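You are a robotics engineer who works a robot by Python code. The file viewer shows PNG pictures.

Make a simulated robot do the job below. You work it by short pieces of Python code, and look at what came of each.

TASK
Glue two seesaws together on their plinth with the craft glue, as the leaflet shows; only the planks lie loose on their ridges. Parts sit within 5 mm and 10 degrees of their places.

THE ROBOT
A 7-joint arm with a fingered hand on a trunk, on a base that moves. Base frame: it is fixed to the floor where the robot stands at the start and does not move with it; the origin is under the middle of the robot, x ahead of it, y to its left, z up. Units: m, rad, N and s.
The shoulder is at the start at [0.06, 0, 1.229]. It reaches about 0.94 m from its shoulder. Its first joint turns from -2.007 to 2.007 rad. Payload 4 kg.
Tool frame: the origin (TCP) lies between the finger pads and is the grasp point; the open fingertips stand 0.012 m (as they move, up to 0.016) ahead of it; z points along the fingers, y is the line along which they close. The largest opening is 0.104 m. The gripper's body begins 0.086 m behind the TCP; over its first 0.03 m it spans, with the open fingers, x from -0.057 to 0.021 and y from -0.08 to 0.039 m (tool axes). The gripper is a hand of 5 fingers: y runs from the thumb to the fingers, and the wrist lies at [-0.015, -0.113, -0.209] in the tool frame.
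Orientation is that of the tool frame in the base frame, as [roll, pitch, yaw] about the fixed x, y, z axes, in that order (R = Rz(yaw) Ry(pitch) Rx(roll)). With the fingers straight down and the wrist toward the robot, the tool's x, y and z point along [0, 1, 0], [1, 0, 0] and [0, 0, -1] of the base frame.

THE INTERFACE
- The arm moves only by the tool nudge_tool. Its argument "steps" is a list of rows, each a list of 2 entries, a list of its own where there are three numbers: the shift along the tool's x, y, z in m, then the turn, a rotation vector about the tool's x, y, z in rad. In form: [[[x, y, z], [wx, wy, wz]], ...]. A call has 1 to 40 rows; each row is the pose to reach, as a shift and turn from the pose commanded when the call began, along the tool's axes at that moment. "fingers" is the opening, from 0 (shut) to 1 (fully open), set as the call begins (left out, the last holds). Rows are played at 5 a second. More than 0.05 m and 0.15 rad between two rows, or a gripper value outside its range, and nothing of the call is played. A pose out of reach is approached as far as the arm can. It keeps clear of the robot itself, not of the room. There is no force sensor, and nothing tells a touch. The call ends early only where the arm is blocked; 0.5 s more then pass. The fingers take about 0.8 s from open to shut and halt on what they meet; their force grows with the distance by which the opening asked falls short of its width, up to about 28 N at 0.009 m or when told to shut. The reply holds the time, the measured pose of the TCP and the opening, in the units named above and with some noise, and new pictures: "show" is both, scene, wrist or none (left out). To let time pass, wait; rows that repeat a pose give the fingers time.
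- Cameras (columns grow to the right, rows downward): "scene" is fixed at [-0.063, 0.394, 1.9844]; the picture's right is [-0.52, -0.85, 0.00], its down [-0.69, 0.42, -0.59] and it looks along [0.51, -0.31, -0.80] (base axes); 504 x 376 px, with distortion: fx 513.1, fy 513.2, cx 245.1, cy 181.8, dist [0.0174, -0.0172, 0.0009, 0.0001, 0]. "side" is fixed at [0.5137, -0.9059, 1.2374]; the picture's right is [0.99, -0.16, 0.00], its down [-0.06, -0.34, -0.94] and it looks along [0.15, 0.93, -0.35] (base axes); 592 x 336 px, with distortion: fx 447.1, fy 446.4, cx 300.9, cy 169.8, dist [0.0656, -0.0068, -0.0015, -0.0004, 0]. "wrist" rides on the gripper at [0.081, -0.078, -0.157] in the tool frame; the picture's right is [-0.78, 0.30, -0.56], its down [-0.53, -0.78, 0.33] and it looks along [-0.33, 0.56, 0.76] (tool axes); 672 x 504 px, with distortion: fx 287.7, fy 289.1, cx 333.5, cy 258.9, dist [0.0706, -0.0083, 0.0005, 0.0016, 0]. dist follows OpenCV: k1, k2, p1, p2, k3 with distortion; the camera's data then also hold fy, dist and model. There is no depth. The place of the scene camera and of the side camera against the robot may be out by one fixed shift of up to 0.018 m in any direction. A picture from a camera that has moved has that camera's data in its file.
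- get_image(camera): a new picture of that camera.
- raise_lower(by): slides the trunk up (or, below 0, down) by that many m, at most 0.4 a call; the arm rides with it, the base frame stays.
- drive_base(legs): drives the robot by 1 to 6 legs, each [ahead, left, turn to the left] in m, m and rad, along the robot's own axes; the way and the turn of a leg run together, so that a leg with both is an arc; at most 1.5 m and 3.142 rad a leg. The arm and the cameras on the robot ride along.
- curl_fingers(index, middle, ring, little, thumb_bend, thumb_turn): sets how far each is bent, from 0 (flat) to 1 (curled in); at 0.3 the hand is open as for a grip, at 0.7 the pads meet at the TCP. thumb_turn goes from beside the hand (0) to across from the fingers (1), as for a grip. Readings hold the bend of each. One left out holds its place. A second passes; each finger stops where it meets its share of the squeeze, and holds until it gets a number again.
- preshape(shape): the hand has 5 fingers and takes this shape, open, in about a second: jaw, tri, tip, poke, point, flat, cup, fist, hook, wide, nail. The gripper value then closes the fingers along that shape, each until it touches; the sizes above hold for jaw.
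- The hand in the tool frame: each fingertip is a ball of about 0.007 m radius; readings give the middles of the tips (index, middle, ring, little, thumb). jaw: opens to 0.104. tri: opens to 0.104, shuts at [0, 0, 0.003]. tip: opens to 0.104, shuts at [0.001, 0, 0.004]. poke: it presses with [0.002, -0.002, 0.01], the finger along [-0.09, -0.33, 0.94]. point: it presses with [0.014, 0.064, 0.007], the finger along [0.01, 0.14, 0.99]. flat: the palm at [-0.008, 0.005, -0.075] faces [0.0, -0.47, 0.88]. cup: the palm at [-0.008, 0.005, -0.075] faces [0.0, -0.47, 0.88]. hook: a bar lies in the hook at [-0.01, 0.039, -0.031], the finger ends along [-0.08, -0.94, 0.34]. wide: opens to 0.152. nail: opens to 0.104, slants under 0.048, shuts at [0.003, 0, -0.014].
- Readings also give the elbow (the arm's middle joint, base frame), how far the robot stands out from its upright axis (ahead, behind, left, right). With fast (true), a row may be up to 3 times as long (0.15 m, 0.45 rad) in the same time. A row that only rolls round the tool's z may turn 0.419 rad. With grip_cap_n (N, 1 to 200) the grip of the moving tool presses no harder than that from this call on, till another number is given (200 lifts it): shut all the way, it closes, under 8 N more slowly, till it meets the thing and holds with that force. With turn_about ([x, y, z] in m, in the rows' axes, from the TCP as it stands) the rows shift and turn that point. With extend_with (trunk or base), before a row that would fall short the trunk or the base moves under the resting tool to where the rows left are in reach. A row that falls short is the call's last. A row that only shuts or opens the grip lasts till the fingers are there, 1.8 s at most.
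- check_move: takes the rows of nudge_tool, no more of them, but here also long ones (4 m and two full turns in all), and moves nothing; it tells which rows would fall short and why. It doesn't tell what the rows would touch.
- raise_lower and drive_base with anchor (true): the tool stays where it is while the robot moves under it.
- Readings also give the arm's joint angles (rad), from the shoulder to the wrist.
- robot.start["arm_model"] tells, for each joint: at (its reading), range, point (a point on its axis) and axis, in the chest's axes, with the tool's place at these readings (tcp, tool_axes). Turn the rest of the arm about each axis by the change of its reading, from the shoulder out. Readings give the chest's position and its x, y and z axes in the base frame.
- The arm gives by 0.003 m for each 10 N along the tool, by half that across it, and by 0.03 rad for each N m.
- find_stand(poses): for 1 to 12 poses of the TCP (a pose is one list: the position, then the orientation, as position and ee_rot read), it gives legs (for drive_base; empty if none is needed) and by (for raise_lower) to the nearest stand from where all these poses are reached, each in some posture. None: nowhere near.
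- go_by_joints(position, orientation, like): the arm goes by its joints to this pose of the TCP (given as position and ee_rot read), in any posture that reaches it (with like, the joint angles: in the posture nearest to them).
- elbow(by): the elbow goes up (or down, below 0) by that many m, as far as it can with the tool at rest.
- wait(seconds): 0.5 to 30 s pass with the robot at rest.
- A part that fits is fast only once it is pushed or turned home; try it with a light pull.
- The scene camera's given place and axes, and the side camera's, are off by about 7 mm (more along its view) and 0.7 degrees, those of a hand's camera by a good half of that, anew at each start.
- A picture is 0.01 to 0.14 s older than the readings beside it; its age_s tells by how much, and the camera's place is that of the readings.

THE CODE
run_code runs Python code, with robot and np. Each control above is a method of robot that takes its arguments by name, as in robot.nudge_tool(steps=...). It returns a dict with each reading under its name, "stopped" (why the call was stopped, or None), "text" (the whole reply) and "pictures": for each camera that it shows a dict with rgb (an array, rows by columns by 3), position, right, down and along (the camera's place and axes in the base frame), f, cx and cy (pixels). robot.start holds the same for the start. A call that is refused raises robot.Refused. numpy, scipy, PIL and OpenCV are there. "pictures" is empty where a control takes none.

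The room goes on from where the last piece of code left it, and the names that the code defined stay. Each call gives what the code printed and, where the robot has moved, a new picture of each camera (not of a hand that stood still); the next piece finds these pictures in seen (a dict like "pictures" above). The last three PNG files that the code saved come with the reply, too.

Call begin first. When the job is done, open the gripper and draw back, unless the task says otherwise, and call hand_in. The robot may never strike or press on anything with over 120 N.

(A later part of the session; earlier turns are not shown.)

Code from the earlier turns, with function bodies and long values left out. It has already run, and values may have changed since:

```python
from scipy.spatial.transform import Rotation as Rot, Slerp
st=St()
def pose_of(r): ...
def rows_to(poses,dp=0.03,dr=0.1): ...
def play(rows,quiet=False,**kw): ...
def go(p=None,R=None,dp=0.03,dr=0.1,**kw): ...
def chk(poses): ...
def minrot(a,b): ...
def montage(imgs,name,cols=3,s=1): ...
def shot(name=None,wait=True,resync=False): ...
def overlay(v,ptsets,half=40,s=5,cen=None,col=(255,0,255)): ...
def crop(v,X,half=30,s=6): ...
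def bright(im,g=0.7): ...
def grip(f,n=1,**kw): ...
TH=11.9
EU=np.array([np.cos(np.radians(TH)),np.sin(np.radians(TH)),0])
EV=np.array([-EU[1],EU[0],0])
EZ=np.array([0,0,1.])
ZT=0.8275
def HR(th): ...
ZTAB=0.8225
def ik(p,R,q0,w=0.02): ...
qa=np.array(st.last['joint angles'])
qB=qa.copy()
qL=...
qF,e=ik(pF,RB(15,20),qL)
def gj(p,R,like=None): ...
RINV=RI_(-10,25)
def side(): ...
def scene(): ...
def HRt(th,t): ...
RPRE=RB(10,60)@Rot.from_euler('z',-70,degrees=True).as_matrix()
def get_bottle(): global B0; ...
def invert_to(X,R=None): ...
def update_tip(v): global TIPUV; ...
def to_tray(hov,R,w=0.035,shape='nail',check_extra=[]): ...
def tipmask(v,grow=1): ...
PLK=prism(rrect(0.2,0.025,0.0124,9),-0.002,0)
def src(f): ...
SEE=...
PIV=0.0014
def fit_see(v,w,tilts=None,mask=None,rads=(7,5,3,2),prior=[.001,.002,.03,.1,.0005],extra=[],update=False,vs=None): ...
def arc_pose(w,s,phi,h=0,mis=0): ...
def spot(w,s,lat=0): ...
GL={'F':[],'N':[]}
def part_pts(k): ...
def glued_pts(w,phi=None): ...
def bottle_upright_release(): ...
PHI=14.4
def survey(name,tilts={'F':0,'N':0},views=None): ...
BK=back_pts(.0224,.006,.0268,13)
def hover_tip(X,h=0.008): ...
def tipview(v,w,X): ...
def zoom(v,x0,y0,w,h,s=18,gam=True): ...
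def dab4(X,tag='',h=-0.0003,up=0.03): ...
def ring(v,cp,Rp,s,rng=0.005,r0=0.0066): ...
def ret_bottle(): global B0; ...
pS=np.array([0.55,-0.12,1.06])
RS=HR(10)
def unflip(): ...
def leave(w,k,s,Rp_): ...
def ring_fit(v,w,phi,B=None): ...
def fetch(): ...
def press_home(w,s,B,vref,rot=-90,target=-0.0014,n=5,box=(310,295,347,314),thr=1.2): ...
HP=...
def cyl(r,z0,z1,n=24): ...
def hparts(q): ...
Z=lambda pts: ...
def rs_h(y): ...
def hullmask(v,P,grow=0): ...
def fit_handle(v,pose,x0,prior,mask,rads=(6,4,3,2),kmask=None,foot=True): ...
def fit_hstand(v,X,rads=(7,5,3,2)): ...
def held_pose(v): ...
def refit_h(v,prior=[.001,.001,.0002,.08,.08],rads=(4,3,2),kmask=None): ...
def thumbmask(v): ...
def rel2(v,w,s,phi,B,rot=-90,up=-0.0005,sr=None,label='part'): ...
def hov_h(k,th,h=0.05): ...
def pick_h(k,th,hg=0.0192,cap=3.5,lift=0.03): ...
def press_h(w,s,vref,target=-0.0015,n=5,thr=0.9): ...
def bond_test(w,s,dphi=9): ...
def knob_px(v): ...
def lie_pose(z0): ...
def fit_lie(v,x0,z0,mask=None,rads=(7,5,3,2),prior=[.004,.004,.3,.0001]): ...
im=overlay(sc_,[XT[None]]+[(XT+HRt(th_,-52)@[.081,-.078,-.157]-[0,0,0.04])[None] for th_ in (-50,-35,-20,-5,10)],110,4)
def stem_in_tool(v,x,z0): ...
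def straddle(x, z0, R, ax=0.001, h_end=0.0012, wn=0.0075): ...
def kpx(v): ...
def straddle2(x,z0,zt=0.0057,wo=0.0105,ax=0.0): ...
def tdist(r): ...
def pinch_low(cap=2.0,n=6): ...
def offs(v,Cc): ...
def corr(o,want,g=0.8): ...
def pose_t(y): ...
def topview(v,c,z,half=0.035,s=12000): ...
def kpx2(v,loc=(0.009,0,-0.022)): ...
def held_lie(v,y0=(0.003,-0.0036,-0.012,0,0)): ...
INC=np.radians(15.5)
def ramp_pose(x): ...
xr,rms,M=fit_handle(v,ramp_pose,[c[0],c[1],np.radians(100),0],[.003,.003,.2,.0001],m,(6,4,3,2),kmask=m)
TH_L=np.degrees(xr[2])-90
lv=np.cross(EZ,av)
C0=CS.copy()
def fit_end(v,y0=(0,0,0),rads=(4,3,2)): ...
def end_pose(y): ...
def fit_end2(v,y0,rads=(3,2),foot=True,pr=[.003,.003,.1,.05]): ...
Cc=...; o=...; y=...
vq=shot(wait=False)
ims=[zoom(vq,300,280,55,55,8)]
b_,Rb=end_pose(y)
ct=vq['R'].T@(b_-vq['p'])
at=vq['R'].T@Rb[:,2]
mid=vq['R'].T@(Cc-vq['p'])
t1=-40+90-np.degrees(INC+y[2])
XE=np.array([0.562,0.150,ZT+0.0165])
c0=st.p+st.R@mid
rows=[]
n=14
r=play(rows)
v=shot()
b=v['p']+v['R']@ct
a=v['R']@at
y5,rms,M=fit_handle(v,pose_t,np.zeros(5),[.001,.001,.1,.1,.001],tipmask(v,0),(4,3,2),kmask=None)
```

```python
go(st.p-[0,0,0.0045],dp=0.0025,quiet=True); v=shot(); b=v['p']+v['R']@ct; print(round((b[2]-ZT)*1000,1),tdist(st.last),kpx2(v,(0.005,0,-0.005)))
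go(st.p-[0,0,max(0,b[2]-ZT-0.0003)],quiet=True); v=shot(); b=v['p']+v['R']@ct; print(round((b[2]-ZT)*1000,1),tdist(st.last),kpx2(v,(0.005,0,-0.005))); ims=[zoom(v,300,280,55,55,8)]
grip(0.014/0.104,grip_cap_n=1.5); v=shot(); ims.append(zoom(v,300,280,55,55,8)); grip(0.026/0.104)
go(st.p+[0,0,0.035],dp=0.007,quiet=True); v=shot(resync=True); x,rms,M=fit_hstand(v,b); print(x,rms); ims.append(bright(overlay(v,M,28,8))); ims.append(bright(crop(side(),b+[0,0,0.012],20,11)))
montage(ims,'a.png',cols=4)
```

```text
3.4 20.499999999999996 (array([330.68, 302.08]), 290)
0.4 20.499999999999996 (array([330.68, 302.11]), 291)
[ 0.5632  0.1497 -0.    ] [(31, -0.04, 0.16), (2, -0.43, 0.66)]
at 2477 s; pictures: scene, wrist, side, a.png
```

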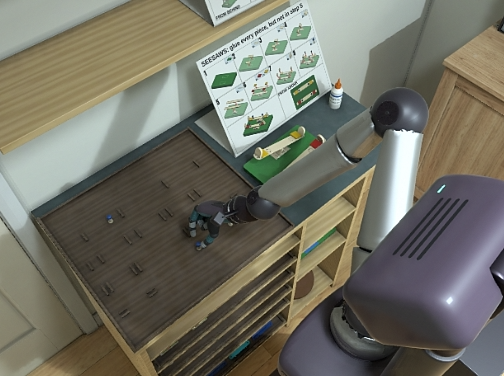

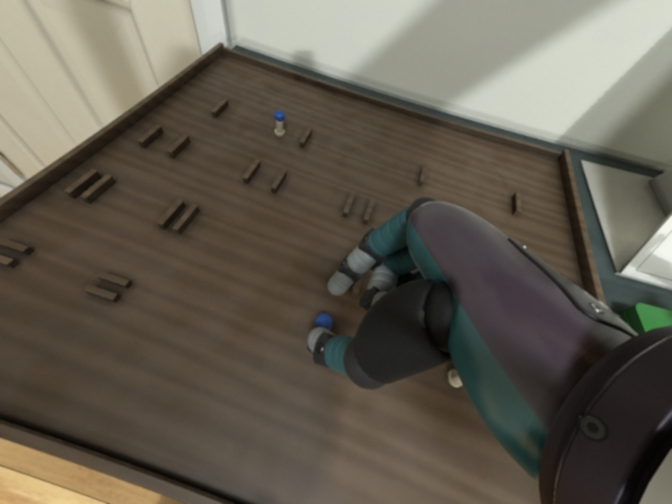

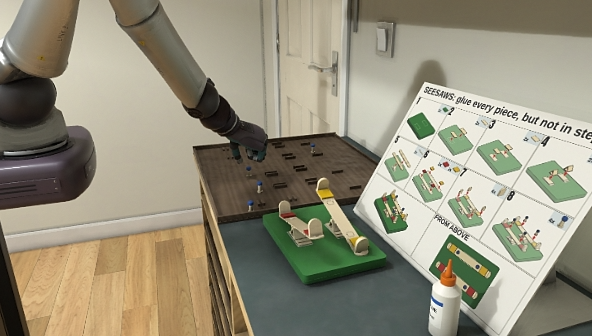

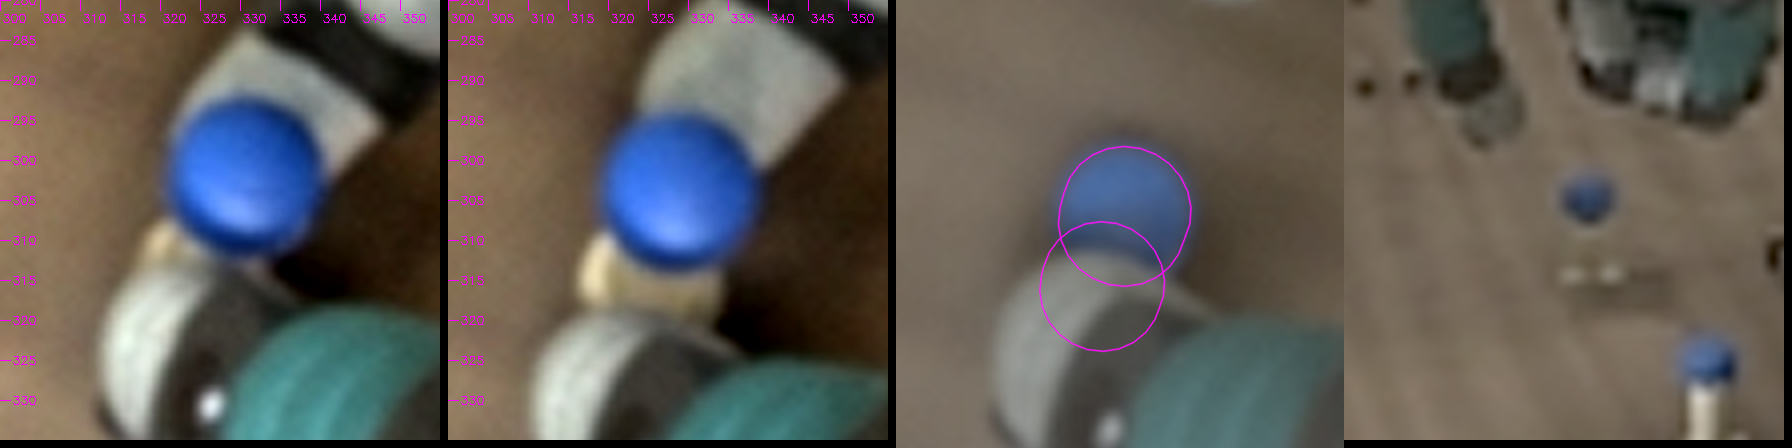

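```python
HP['hB']=np.array([x[0],x[1],0.8472])
print(PIV,BK.min(0),BK.max(0),PLK.min(0),PLK.max(0)); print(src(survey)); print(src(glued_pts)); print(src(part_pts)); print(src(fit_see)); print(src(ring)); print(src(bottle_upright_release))
go(st.p+[0,0,0.05],HR(0),dp=0.02,quiet=True)
```

```text
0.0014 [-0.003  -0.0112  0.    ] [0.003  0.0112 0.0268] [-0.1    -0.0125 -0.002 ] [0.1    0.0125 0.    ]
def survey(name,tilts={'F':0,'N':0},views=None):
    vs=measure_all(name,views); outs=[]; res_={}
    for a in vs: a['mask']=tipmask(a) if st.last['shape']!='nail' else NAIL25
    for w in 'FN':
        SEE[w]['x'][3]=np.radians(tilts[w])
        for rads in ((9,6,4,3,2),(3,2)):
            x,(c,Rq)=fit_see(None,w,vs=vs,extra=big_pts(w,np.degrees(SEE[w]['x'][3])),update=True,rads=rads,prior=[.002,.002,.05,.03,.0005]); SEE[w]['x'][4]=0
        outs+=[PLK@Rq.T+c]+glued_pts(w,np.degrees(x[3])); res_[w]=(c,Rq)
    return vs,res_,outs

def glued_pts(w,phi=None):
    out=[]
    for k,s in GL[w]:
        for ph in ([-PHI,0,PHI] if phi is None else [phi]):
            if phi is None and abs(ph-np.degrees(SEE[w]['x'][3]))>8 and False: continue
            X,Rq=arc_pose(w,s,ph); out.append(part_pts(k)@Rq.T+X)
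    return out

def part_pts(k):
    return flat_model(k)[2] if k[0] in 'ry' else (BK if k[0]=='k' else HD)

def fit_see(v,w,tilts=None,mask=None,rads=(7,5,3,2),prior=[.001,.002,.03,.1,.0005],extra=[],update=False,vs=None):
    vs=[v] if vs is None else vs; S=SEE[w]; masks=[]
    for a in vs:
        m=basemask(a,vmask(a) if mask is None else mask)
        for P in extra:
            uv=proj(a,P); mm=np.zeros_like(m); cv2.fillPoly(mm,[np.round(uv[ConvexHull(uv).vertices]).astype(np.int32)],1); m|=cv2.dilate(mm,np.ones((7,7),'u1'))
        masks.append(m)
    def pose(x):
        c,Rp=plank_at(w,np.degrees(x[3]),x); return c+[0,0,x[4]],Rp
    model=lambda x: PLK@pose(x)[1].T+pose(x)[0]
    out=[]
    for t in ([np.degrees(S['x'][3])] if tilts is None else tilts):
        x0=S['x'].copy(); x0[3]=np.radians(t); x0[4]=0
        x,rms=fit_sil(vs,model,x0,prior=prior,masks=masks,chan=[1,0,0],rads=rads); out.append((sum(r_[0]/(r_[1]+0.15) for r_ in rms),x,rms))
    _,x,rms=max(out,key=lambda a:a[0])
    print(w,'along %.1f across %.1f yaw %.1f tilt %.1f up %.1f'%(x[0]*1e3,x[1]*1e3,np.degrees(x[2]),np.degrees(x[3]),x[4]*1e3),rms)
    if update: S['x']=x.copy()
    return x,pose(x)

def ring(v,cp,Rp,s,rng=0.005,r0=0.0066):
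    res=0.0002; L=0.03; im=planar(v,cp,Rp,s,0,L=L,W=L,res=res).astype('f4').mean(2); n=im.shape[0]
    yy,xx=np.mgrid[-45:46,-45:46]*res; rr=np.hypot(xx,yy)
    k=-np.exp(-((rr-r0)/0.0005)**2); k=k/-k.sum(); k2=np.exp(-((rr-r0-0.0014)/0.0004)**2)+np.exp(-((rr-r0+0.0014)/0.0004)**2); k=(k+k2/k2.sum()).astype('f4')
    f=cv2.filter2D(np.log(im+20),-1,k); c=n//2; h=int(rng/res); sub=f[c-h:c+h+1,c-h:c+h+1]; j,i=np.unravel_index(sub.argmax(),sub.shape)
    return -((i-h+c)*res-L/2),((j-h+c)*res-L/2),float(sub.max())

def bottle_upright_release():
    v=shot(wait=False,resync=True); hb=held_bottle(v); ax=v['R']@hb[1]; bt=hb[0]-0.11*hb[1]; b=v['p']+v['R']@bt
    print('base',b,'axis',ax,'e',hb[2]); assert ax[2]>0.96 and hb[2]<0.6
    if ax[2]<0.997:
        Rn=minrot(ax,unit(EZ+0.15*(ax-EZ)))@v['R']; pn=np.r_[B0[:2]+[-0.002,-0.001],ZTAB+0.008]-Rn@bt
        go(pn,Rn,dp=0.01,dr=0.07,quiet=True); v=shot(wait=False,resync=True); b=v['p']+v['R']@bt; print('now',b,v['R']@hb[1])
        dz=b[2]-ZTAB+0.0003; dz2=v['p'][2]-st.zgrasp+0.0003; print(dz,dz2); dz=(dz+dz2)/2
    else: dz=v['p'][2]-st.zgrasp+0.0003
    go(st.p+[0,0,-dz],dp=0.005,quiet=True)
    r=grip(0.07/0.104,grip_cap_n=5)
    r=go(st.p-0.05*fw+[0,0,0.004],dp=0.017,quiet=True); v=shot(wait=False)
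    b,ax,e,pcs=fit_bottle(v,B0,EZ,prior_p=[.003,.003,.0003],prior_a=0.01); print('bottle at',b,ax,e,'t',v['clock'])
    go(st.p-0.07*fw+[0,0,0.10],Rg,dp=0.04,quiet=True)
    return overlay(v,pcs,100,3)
at 2478 s; pictures: scene, wrist, side
```

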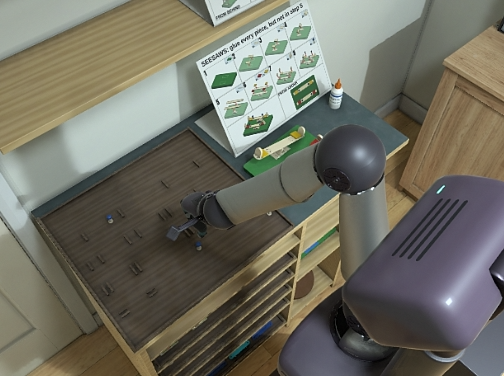

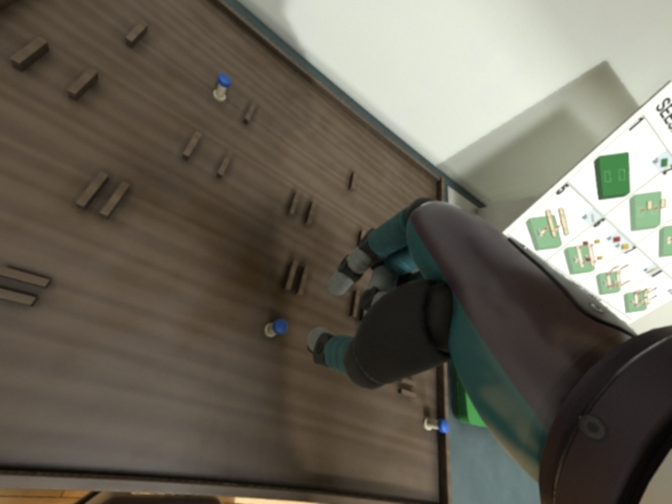

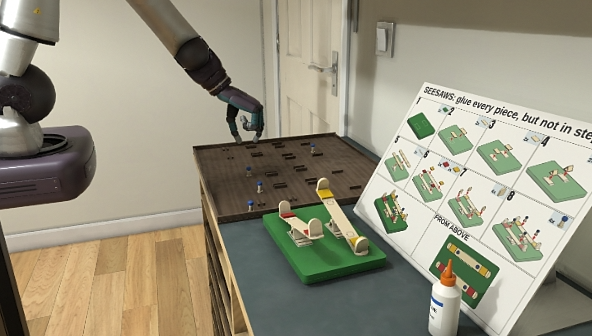

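```python
def tip_over(w,sgn,phi0=None,phi1=None):
    # presses the end with sign sgn (+ left) down
    sb=[s for k,s in GL[w] if k[0]=='k' and s*sgn>0][0]; phi0=sgn*PHI if phi0 is None else phi0; phi1=-sgn*9 if phi1 is None else phi1
    R=HR(TH-90); f=np.array(st.last['fingertips'])[0 if sgn<0 else 4]; P=lambda ph,h=0: arc_pose(w,sb,ph,0.0338+h)[0]-R@f
    p0=P(phi0)+[0,0,0.012]; path=[(np.r_[st.p[:2],max(st.p[2],0.97)],st.R),(np.r_[p0[:2],0.97],R),(p0,R),(P(phi1),R)]; assert chk(path).startswith('every')
    play(rows_to(path[:2],0.045,0.14),quiet=True); go(p0,R,dp=0.012,quiet=True); v=shot(); err=v['p']-st.p; ims=[bright(crop(v,v['p']+v['R']@f,45,5)),bright(crop(side(),v['p'],45,5))]
    rows=[(P(phi0)+[0,0,h]-0.7*err,R) for h in (0.007,0.003)]+[(P(ph)-0.7*err,R) for ph in np.linspace(phi0,phi1,11)]
    play(rows,quiet=True); v=shot(); ims+=[bright(crop(v,v['p']+v['R']@f,45,5)),bright(crop(side(),v['p'],45,5))]
    go(st.p+[0,0,0.05],dp=0.012,quiet=True); return ims
grip(0.026/0.104,grip_cap_n=3); ims=tip_over('N',-1); montage(ims,'a.png',cols=4)
```

```text
at 2489 s; pictures: scene, wrist, side, a.png
```

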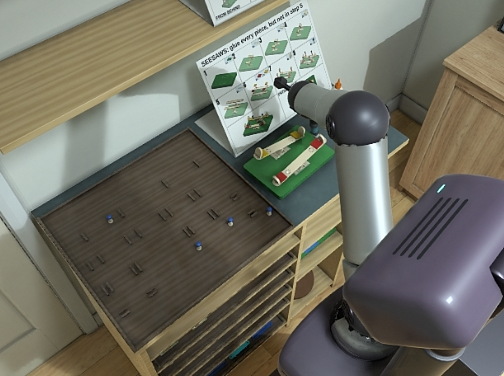

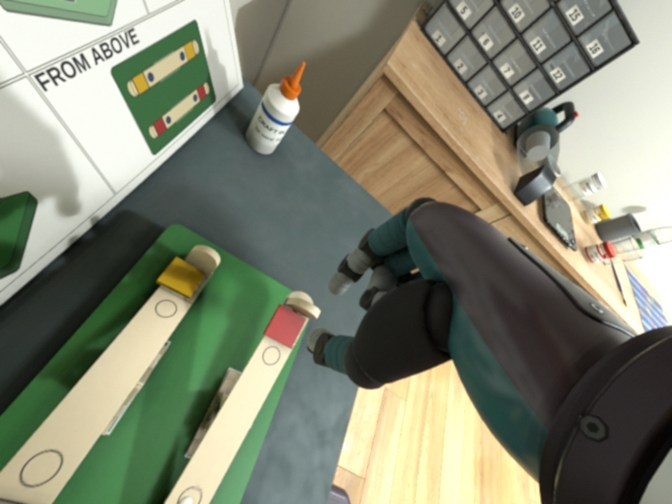

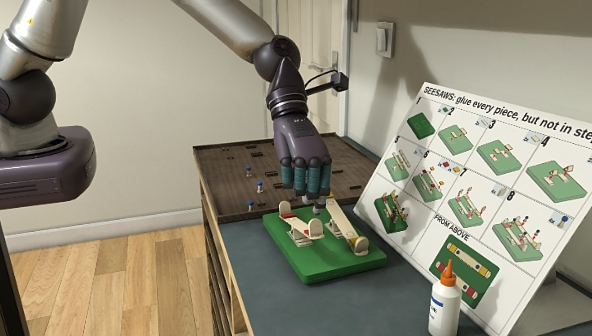

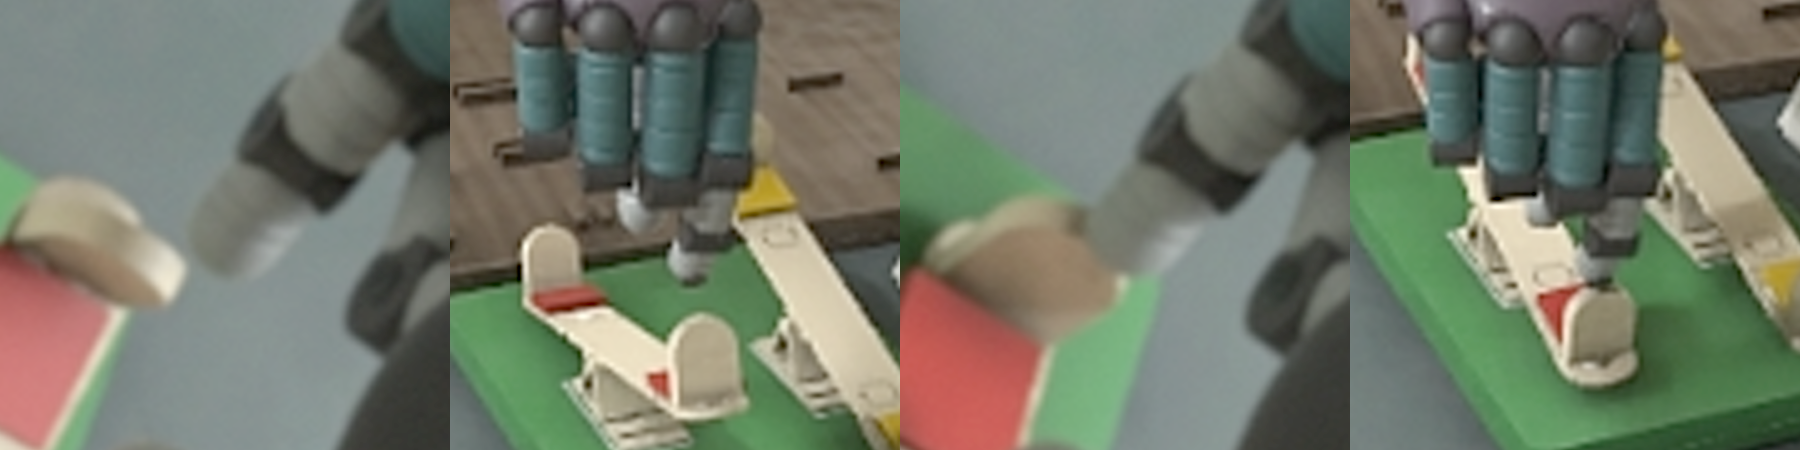

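```python
v=shot(resync=True)
for w,ph in (('N',-PHI),('F',PHI)):
    x,cp,Rp,rs=ring_fit(v,w,ph)
B0=np.array([0.7865,-0.461,ZTAB])
i0=fetch(); montage([i0],'a.png',cols=1)
```

```text
N along 0.4 across 0.6 yaw -1.7 tilt -14.5 up -0.0 [(154, 0.23)]
   rings [(np.float64(-0.2), np.float64(-0.2), 0.13), (np.float64(-0.2), np.float64(0.0), 0.09)]
F along -1.6 across 2.3 yaw -1.1 tilt 14.7 up 0.1 [(226, 0.17)]
   rings [(np.float64(-1.0), np.float64(-0.2), 0.19), (np.float64(-0.8), np.float64(-0.2), 0.27)]
every row is in reach
t 2495.0 pos [ 0.67   -0.515   0.9799] err mm [2.  1.8 0.2] rot 0.0026 w 0.0277
bottle [ 0.787  -0.4594  0.8216] [ 0.0005  0.0016 -0.0009] 0.3576251690111789
w 0.0295 prior tip [ 0.0587 -0.002  -0.0115] fit (array([ 0.0595, -0.0012, -0.0124]), array([ 0.9741, -0.0027, -0.2263]), 0.2182525985837973)
at 2505 s; pictures: scene, wrist, side, a.png
```

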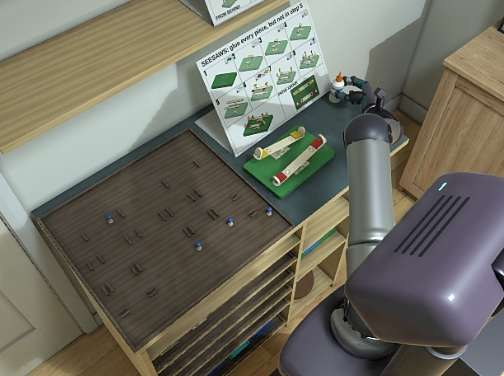

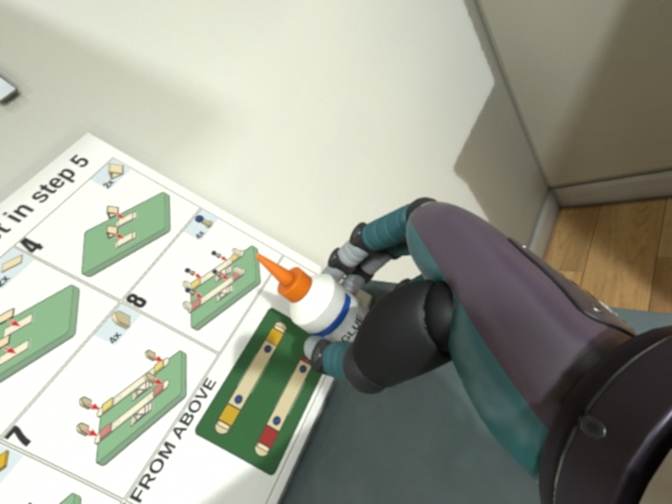

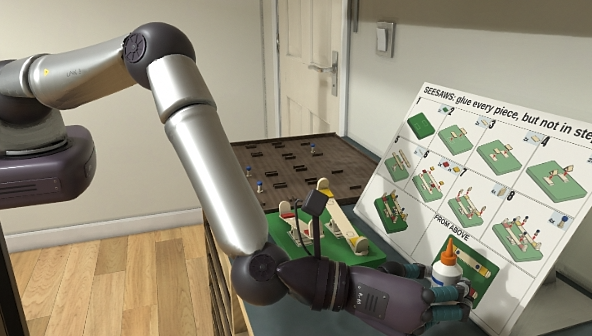

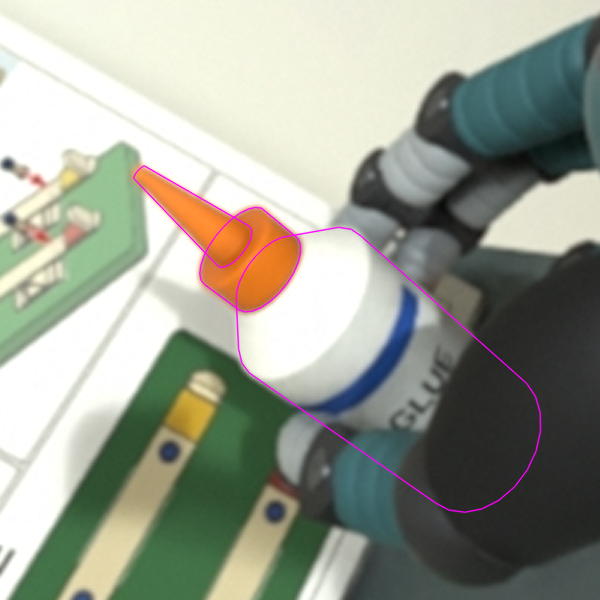

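```python
SEE['N']['x']=np.array([0.0004,0.0004,np.radians(-1.4),np.radians(-PHI),0]); SEE['F']['x']=np.array([-0.0016,0.0025,np.radians(-0.8),np.radians(PHI),0])
A_=np.c_[EU,EV,EZ]; print('axes of RINV in EU,EV,Z\n',np.round(A_.T@RINV,2),'\nnozzle',np.round(A_.T@RINV@st.bax,2))
pts={'thumb tip':v['tips'][4] if False else np.array(st.last['fingertips'])[4],'index':np.array(st.last['fingertips'])[0],'thumb mid':[0.003,-0.045,-0.03],'thumb base':[0.012,-0.05,-0.08],'index mcp':[0.015,0.03,-0.075],'cam':[0.081,-0.078,-0.157],'shoulder of bottle':st.tip-0.04*st.bax}
for k,p_ in pts.items(): print(k,np.round(A_.T@RINV@(np.array(p_)-st.tip)*1000))
```

```text
axes of RINV in EU,EV,Z
 [[-0.39  0.37  0.84]
 [ 0.16  0.93 -0.34]
 [-0.91  0.   -0.42]] 
nozzle [-0.57  0.23 -0.79]
thumb tip [ 27. -38.  47.]
index [42.  6. 39.]
thumb mid [ -9. -44.  59.]
thumb base [-56. -30.  72.]
index mcp [-24.  43.  67.]
cam [-159.  -19.   42.]
shoulder of bottle [23. -9. 31.]
at 2505 s; pictures: none, as the robot has not moved
```

```python
w,s='N',-0.046; X=spot(w,s,0.005)
v=invert_to(X); update_tip(v); v=hover_tip(X,0.008); im=tipview(v,w,X)
montage([bright(im),bright(crop(side(),X+[0,0,0.02],45,8))],'a.png',cols=2)
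```

```text
!! stopped/short: None err [-0.0065  0.0002  0.0073] 0.33595514422132716
clock: 2512.3
position: [0.6745, -0.2593, 1.0068]
ee_rot: [2.576, 0.979, 2.349]
gripper_width: 0.0286
shape: tri
bend: [0.59, 0.59, 1.0, 1.0, 0.57, 1.0]
fingertips: [[0.0095, 0.02, 0.0042], [-0.0091, 0.021, 0.0045], [-0.026, -0.0047, -0.0634], [-0.0375, -0.006, -0.0693], [0.0001, -0.0264, 0.0032]]
joint angles: [0.147, 1.272, -1.316, 1.735, 2.501, 2.009, -3.007]
elbow: [0.4829, -0.005, 1.1845]
out of reach, approached as far as the arm can: row 31 (row 31: joint 6, 7 at its end (1 is at the shoulder); short by 0.002 m and 0.105 rad)
joints allow a turn about the tool's z of: [1.396, 0.0]
trunk travel left (down, up): [-0.662, 0.328]
robot x, y, heading: [0.0889, -0.0222, 0.169]
stands out: [0.563, 0.276, 0.276, 0.435]
chest position: [0.0913, -0.0252, 1.0816]
chest axes: [[0.9853, 0.171, -0.0017], [-0.171, 0.9853, 0.0003], [0.0017, 0.0, 1.0]]
Traceback (most recent call last):
  File "code330", line 2, in <module>
    v=invert_to(X); update_tip(v); v=hover_tip(X,0.008); im=tipview(v,w,X)
  File "code64", line 25, in invert_to
    r=play(rows_to(path,0.035,0.12)); assert st.ok
                                             ^^^^^
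AssertionError
at 2512 s; pictures: scene, wrist, side
```

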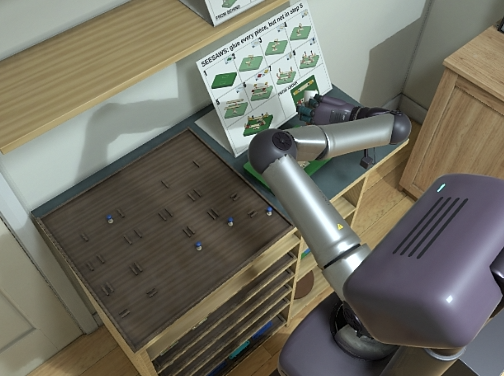

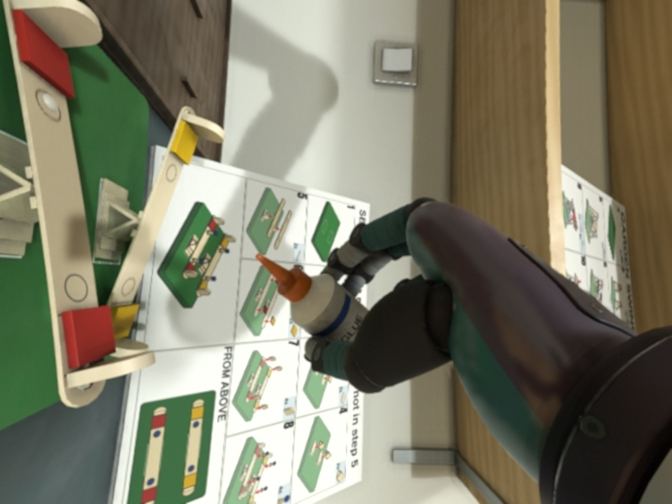

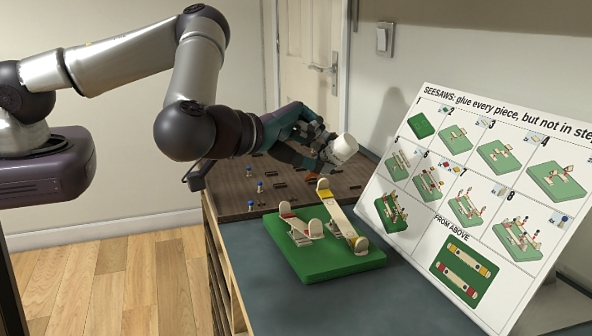

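```python
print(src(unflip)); print(pS,Rot.from_matrix(RS).as_euler('xyz'))
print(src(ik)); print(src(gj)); print(qa,qB,qL,qF)
print(chk([(X+[0,0,0.07]-RINV@st.tip,RINV),(X+[0,0,0.0]-RINV@st.tip,RINV)]))
```

```text
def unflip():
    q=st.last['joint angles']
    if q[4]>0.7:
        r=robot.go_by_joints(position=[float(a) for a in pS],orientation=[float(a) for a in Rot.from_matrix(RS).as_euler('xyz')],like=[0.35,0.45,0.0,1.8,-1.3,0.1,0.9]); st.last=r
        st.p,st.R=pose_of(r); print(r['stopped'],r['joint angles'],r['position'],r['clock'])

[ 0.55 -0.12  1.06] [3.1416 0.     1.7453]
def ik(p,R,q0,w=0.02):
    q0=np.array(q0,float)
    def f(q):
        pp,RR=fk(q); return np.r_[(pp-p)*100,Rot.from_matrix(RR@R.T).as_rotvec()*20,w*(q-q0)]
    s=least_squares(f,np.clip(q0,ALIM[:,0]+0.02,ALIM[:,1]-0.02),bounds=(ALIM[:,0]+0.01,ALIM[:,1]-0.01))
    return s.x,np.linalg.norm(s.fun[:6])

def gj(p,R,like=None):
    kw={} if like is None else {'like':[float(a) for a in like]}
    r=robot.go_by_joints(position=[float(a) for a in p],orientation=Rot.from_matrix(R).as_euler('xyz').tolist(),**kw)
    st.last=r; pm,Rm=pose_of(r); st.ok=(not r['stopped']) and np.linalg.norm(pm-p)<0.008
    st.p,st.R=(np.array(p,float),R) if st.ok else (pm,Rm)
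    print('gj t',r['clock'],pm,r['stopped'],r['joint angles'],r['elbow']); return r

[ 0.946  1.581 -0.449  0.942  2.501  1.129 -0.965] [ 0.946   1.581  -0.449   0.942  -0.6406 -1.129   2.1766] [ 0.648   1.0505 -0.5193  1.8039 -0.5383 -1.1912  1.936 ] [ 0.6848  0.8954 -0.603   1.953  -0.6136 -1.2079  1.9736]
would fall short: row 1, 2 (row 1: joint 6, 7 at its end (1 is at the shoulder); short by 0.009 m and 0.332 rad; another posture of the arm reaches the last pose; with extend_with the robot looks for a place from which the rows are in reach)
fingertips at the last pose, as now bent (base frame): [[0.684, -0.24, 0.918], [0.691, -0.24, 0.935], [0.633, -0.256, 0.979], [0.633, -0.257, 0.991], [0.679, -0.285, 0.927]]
at 2512 s; pictures: scene, wrist, side
```

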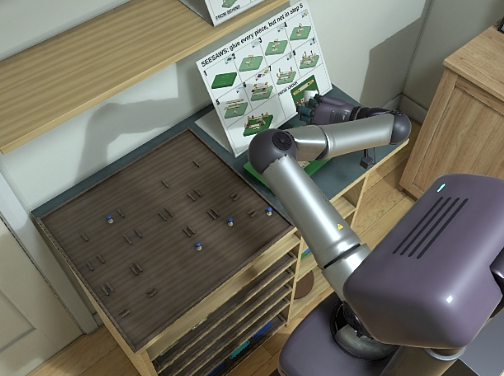

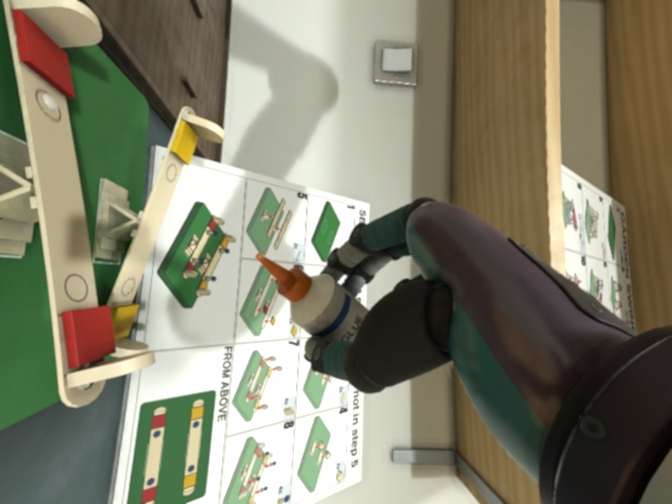

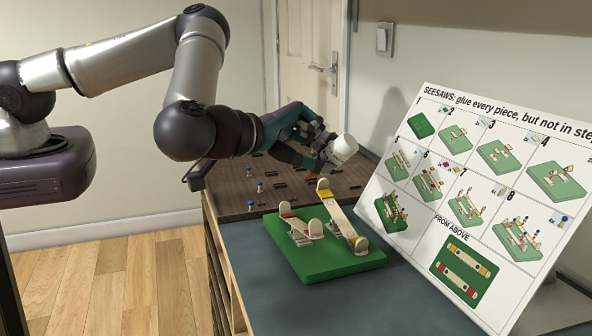

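```python
r=robot.elbow(by=0.15); st.last=r; st.p,st.R=pose_of(r); print(r['stopped'],r['joint angles'],r['elbow'],r['position'])
print(chk([(X+[0,0,0.07]-RINV@st.tip,RINV),(X+[0,0,0.0]-RINV@st.tip,RINV)]))
```

```text
None [0.148, 1.274, -1.314, 1.733, 2.503, 2.009, -3.009] [0.4848, -0.0059, 1.1865] [0.6737, -0.2588, 1.0054]
would fall short: row 1, 2 (row 1: joint 6, 7 at its end (1 is at the shoulder); short by 0.008 m and 0.332 rad; another posture of the arm reaches the last pose; with extend_with the robot looks for a place from which the rows are in reach)
fingertips at the last pose, as now bent (base frame): [[0.685, -0.24, 0.92], [0.692, -0.24, 0.936], [0.634, -0.257, 0.98], [0.634, -0.258, 0.992], [0.68, -0.286, 0.928]]
at 2513 s; pictures: scene, wrist, side
```

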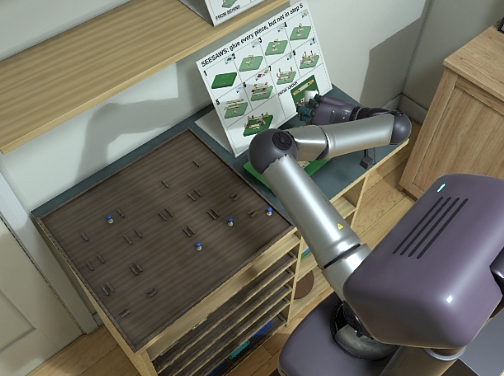

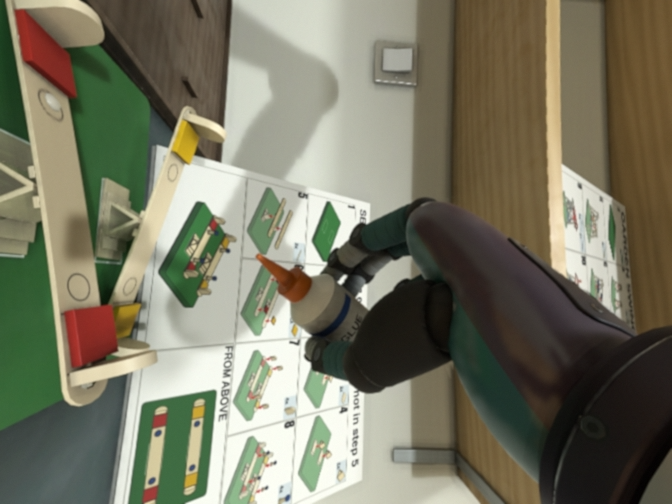

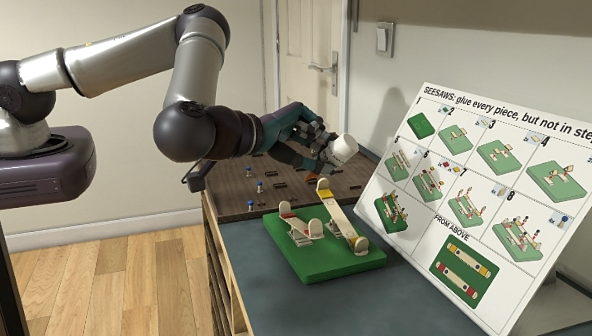

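```python
im=ret_bottle(); print(st.last['joint angles']); montage([im],'a.png',cols=1)
```

```text
base [ 0.7917 -0.4614  0.8347] axis [-0.0453 -0.0396  0.9982] e 0.21222802909590044
bottle at [ 0.7856 -0.4615  0.8222] [-0.0008  0.0003  1.    ] 0.32877971964517627 t 2524.7
[0.969, 1.138, -0.407, 1.243, 2.255, 1.103, -0.841]
at 2526 s; pictures: scene, wrist, side, a.png
```

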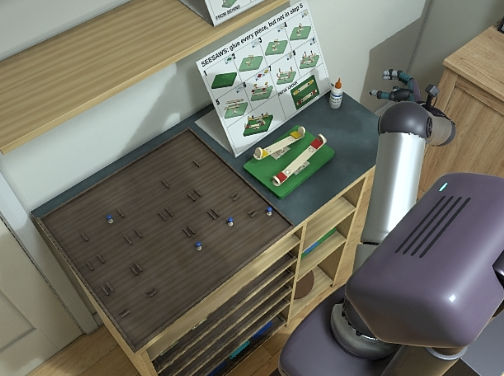

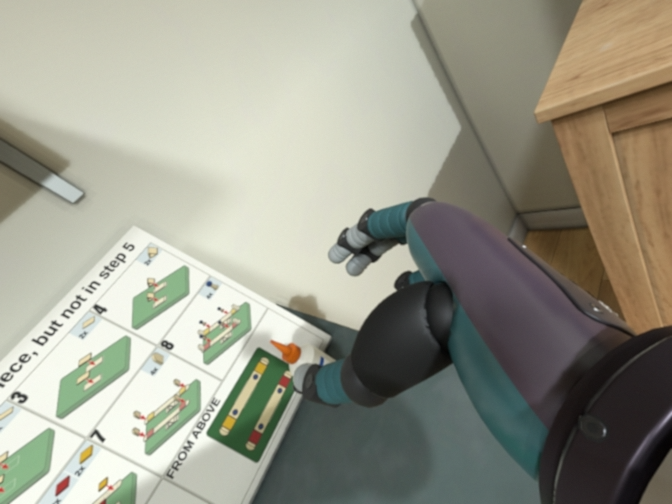

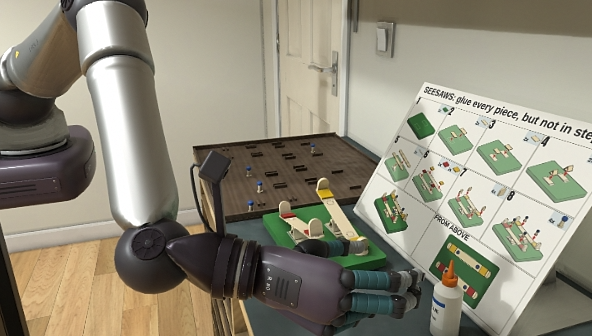

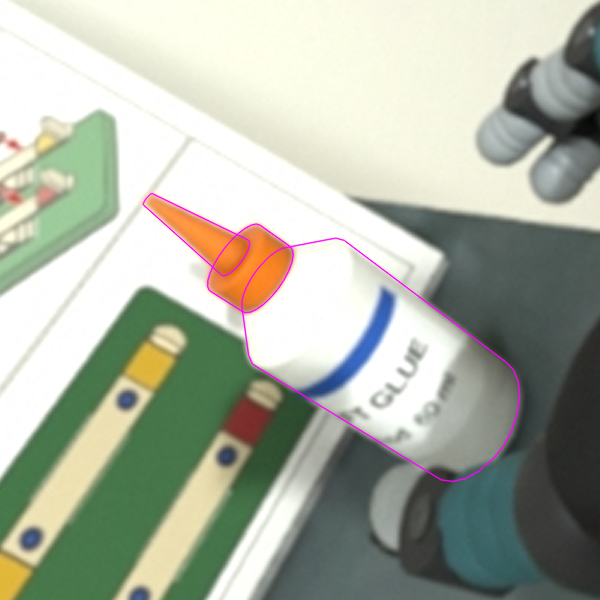

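```python
B0=np.array([0.7872,-0.461,ZTAB])
def to_posture(via=[]):
    path=[(np.r_[st.p[:2],max(st.p[2]+0.02,0.97)],st.R)]+via+[(pS,RS)]; assert chk(path).startswith('every'); play(rows_to(path,0.04,0.14),quiet=True); print('before',st.last['joint angles'])
    if st.last['joint angles'][4]>-0.3:
        r=robot.go_by_joints(position=[float(a) for a in pS],orientation=[float(a) for a in Rot.from_matrix(RS).as_euler('xyz')],like=[-0.351,0.108,-1.021,2.039,-2.332,-0.663,1.934]); st.last=r; st.p,st.R=pose_of(r); print('posture',r['joint angles'],r['stopped'])
to_posture(via=[(np.array([0.60,-0.25,1.04]),RPRE)])
i0=get_bottle(); print(st.last['joint angles']); montage([i0],'a.png',cols=1)
```

```text
before [-0.101, 0.042, -0.73, 2.028, 0.679, 0.642, -1.084]
posture [-0.351, 0.066, -1.007, 2.019, -2.412, -0.672, 2.009] None
every row is in reach
t 2540.0 pos [ 0.6695 -0.5159  0.9777] err mm [ 0.8  0.9 -2. ] rot 0.0046 w 0.0701
bottle [ 0.7896 -0.462   0.8224] [ 0.0024 -0.001  -0.0001] 0.2989112175758635
w 0.0283 prior tip [ 0.0576 -0.002  -0.0112] fit (array([ 0.0583, -0.002 , -0.0121]), array([ 0.9744, -0.0134, -0.2242]), 0.2187600882260199)
[0.808, 1.335, -0.367, 1.038, -0.686, -0.927, 2.222]
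at 2550 s; pictures: scene, wrist, side, a.png
```

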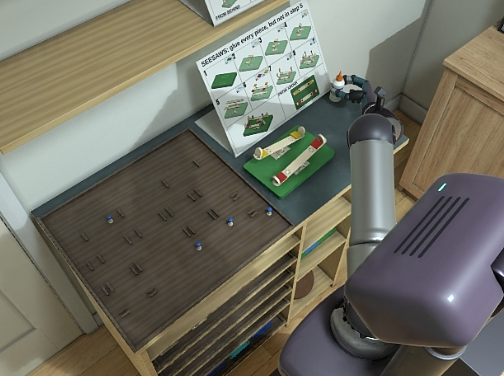

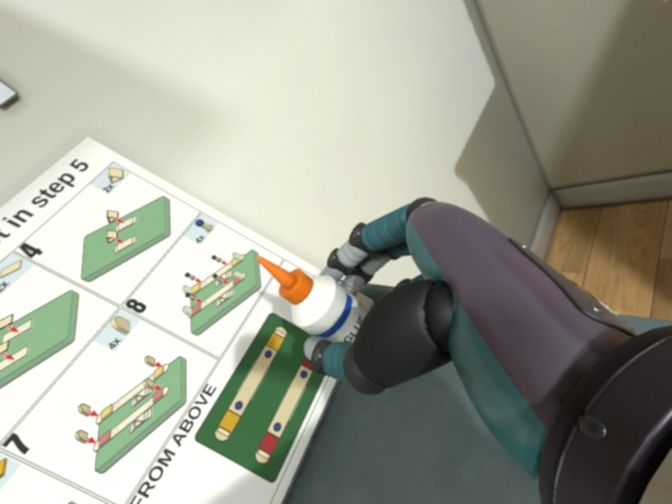

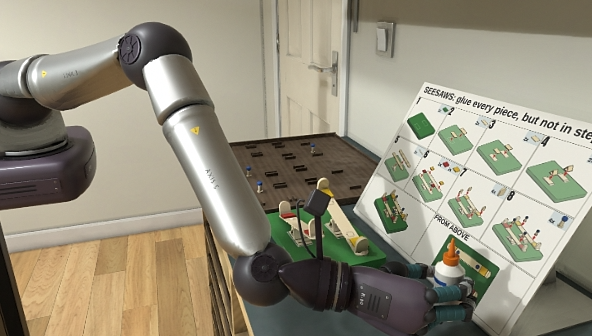

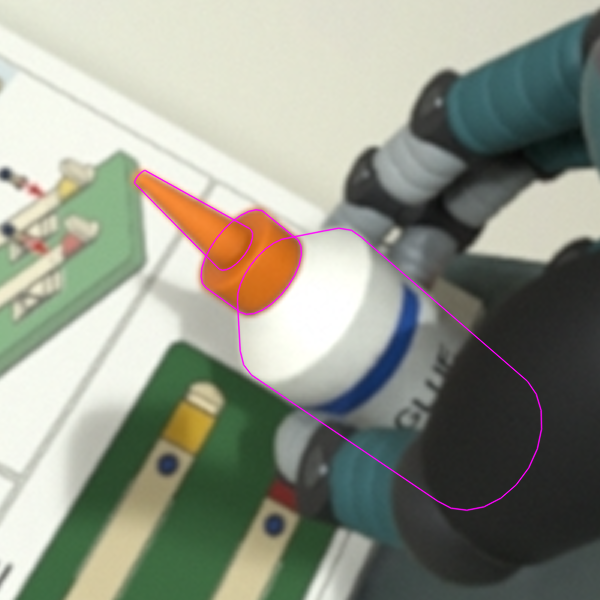

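```python
w,s='N',-0.046; X=spot(w,s,0.005)
v=invert_to(X); update_tip(v); v=hover_tip(X,0.008); im=tipview(v,w,X)
montage([bright(im),bright(crop(side(),X+[0,0,0.02],45,8))],'a.png',cols=2)
```

```text
t 2556.8 pos [ 0.6773 -0.2588  0.9985] err mm [-3.1 -0.2 -0. ] rot 0.0052 w 0.0282
[0.262, 0.965, -1.007, 1.705, -1.124, -1.707, -0.365] [0.4361, -0.0421, 1.2811]
tip-X [ 0.4 -0.8  8.8]
at 2561 s; pictures: scene, wrist, side, a.png
```

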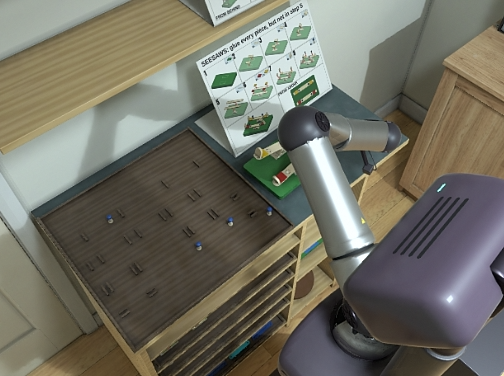

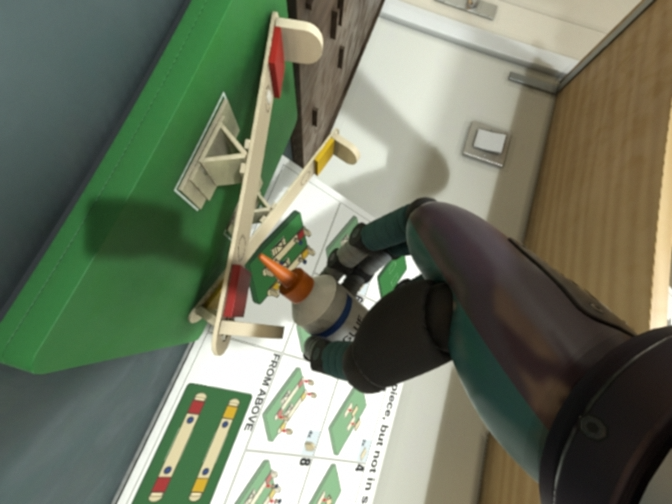

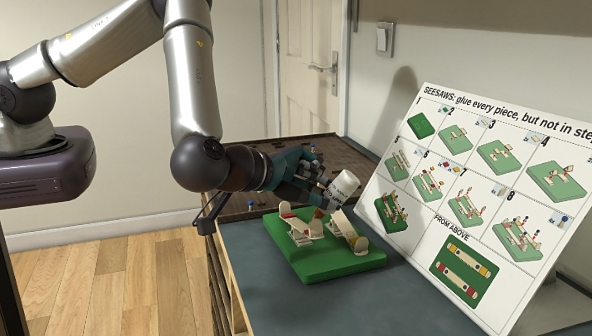

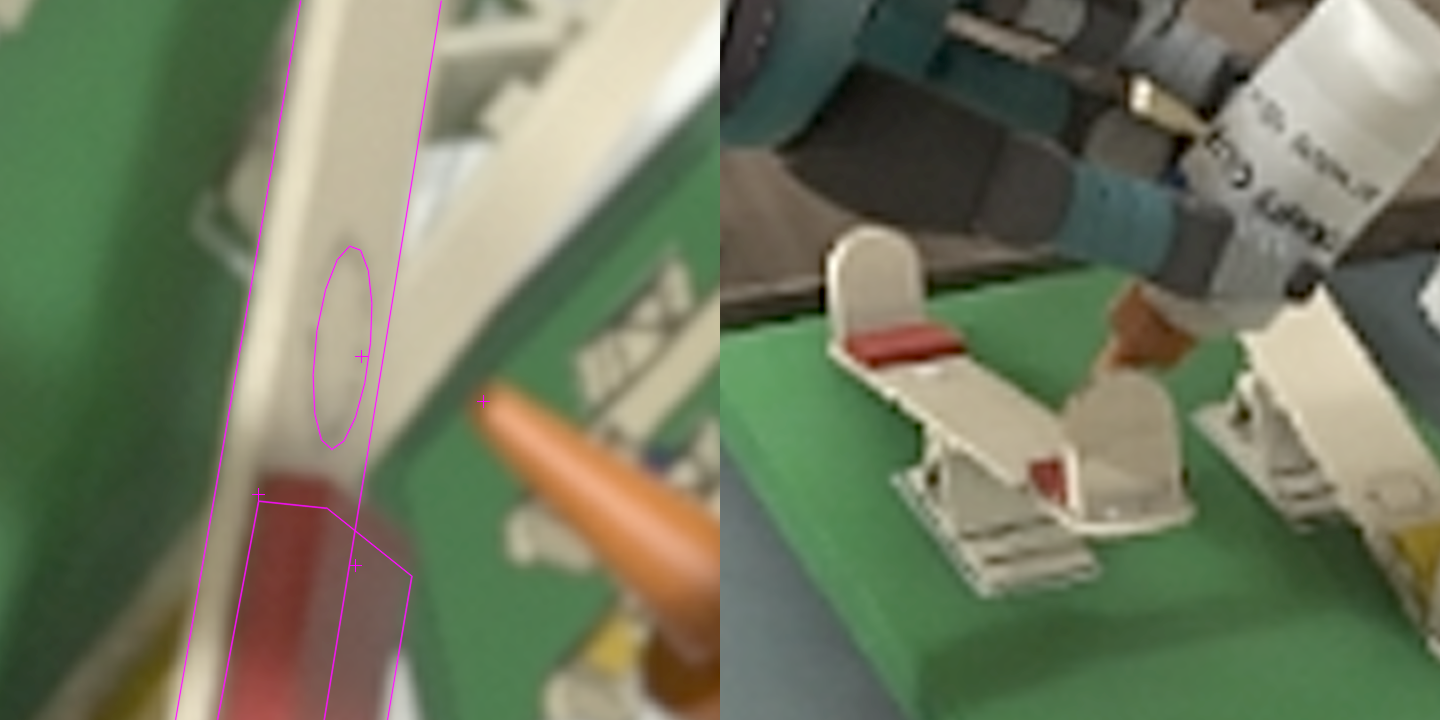

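```python
ims,v=dab4(X,'N right handle',h=-0.0003); montage([bright(i) for i in ims],'a.png',cols=3)
```

```text
dab N right handle 2564.0 off mm [0.8 1.  0.3]
at 2566 s; pictures: scene, wrist, side, a.png
```

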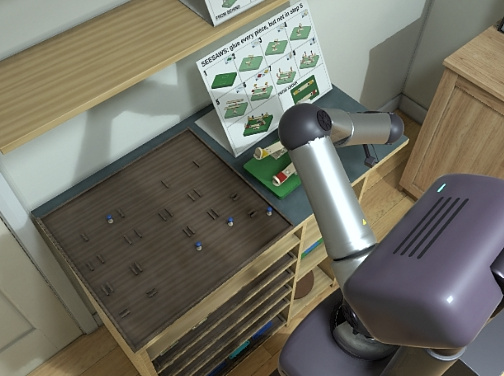

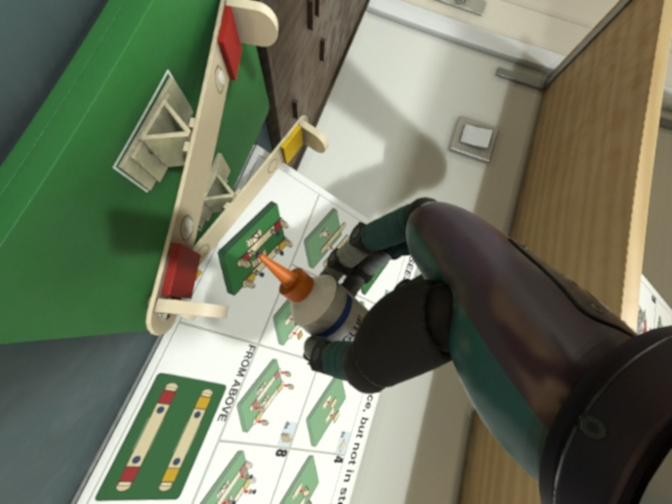

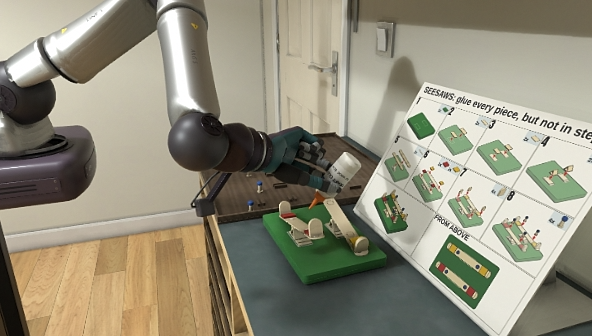

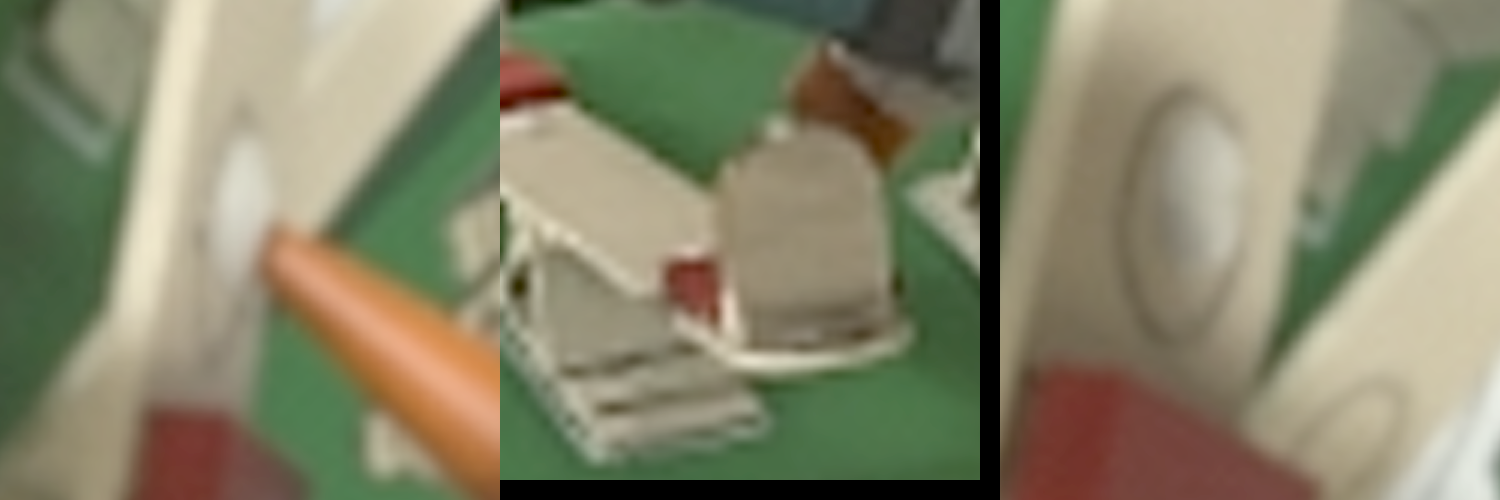

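```python
ib=ret_bottle()
k='hC'; th=-20; hv,Rh=hov_h(k,th)
r=to_tray(hv,Rh,w=0.026,shape='tri'); ims,v=pick_h(k,th,hg=0.0205,cap=2.5,lift=0.03); print(st.last['joint angles'])
montage(ims,'a.png',cols=5)
```

```text
base [ 0.7882 -0.4632  0.8325] axis [-0.0695 -0.0245  0.9973] e 0.2364685086110505
bottle at [ 0.7867 -0.4603  0.822 ] [-0.0004  0.0003  1.    ] 0.4164306260022954 t 2577.4
hC seen [ 0.1 -0.4] [(36, -0.05, 0.07), (19, 0.1, 0.14)] [  8.4  20.4   4.8  -8.7  20.4   4.5  -0.9 -19.8   3.1]
open: base in tool [ 0.9  1.8 23.5] [(39, 0.22, 0.23), (21, 0.11, 0.38)]
closed w 0.0027 tips [ 10.3   5.1   4.9  -9.2   7.3   4.1  -0.9 -12.2   3.3] base z 23.6
in hand [-4.  -1.1 23.5] [ 5.3 -5.7] [(29, -0.1, 0.43), (8, 0.06, 0.26)] tips [ 10.3   5.1   4.9  -0.9 -12.2   3.3]
[ 10.3   5.1   4.9  -9.2   7.3   4.1  -0.9 -12.2   3.3] 2590.4
[-0.731, 0.6, -0.754, 2.162, 0.126, -0.002, 0.578]
at 2590 s; pictures: scene, wrist, side, a.png
```

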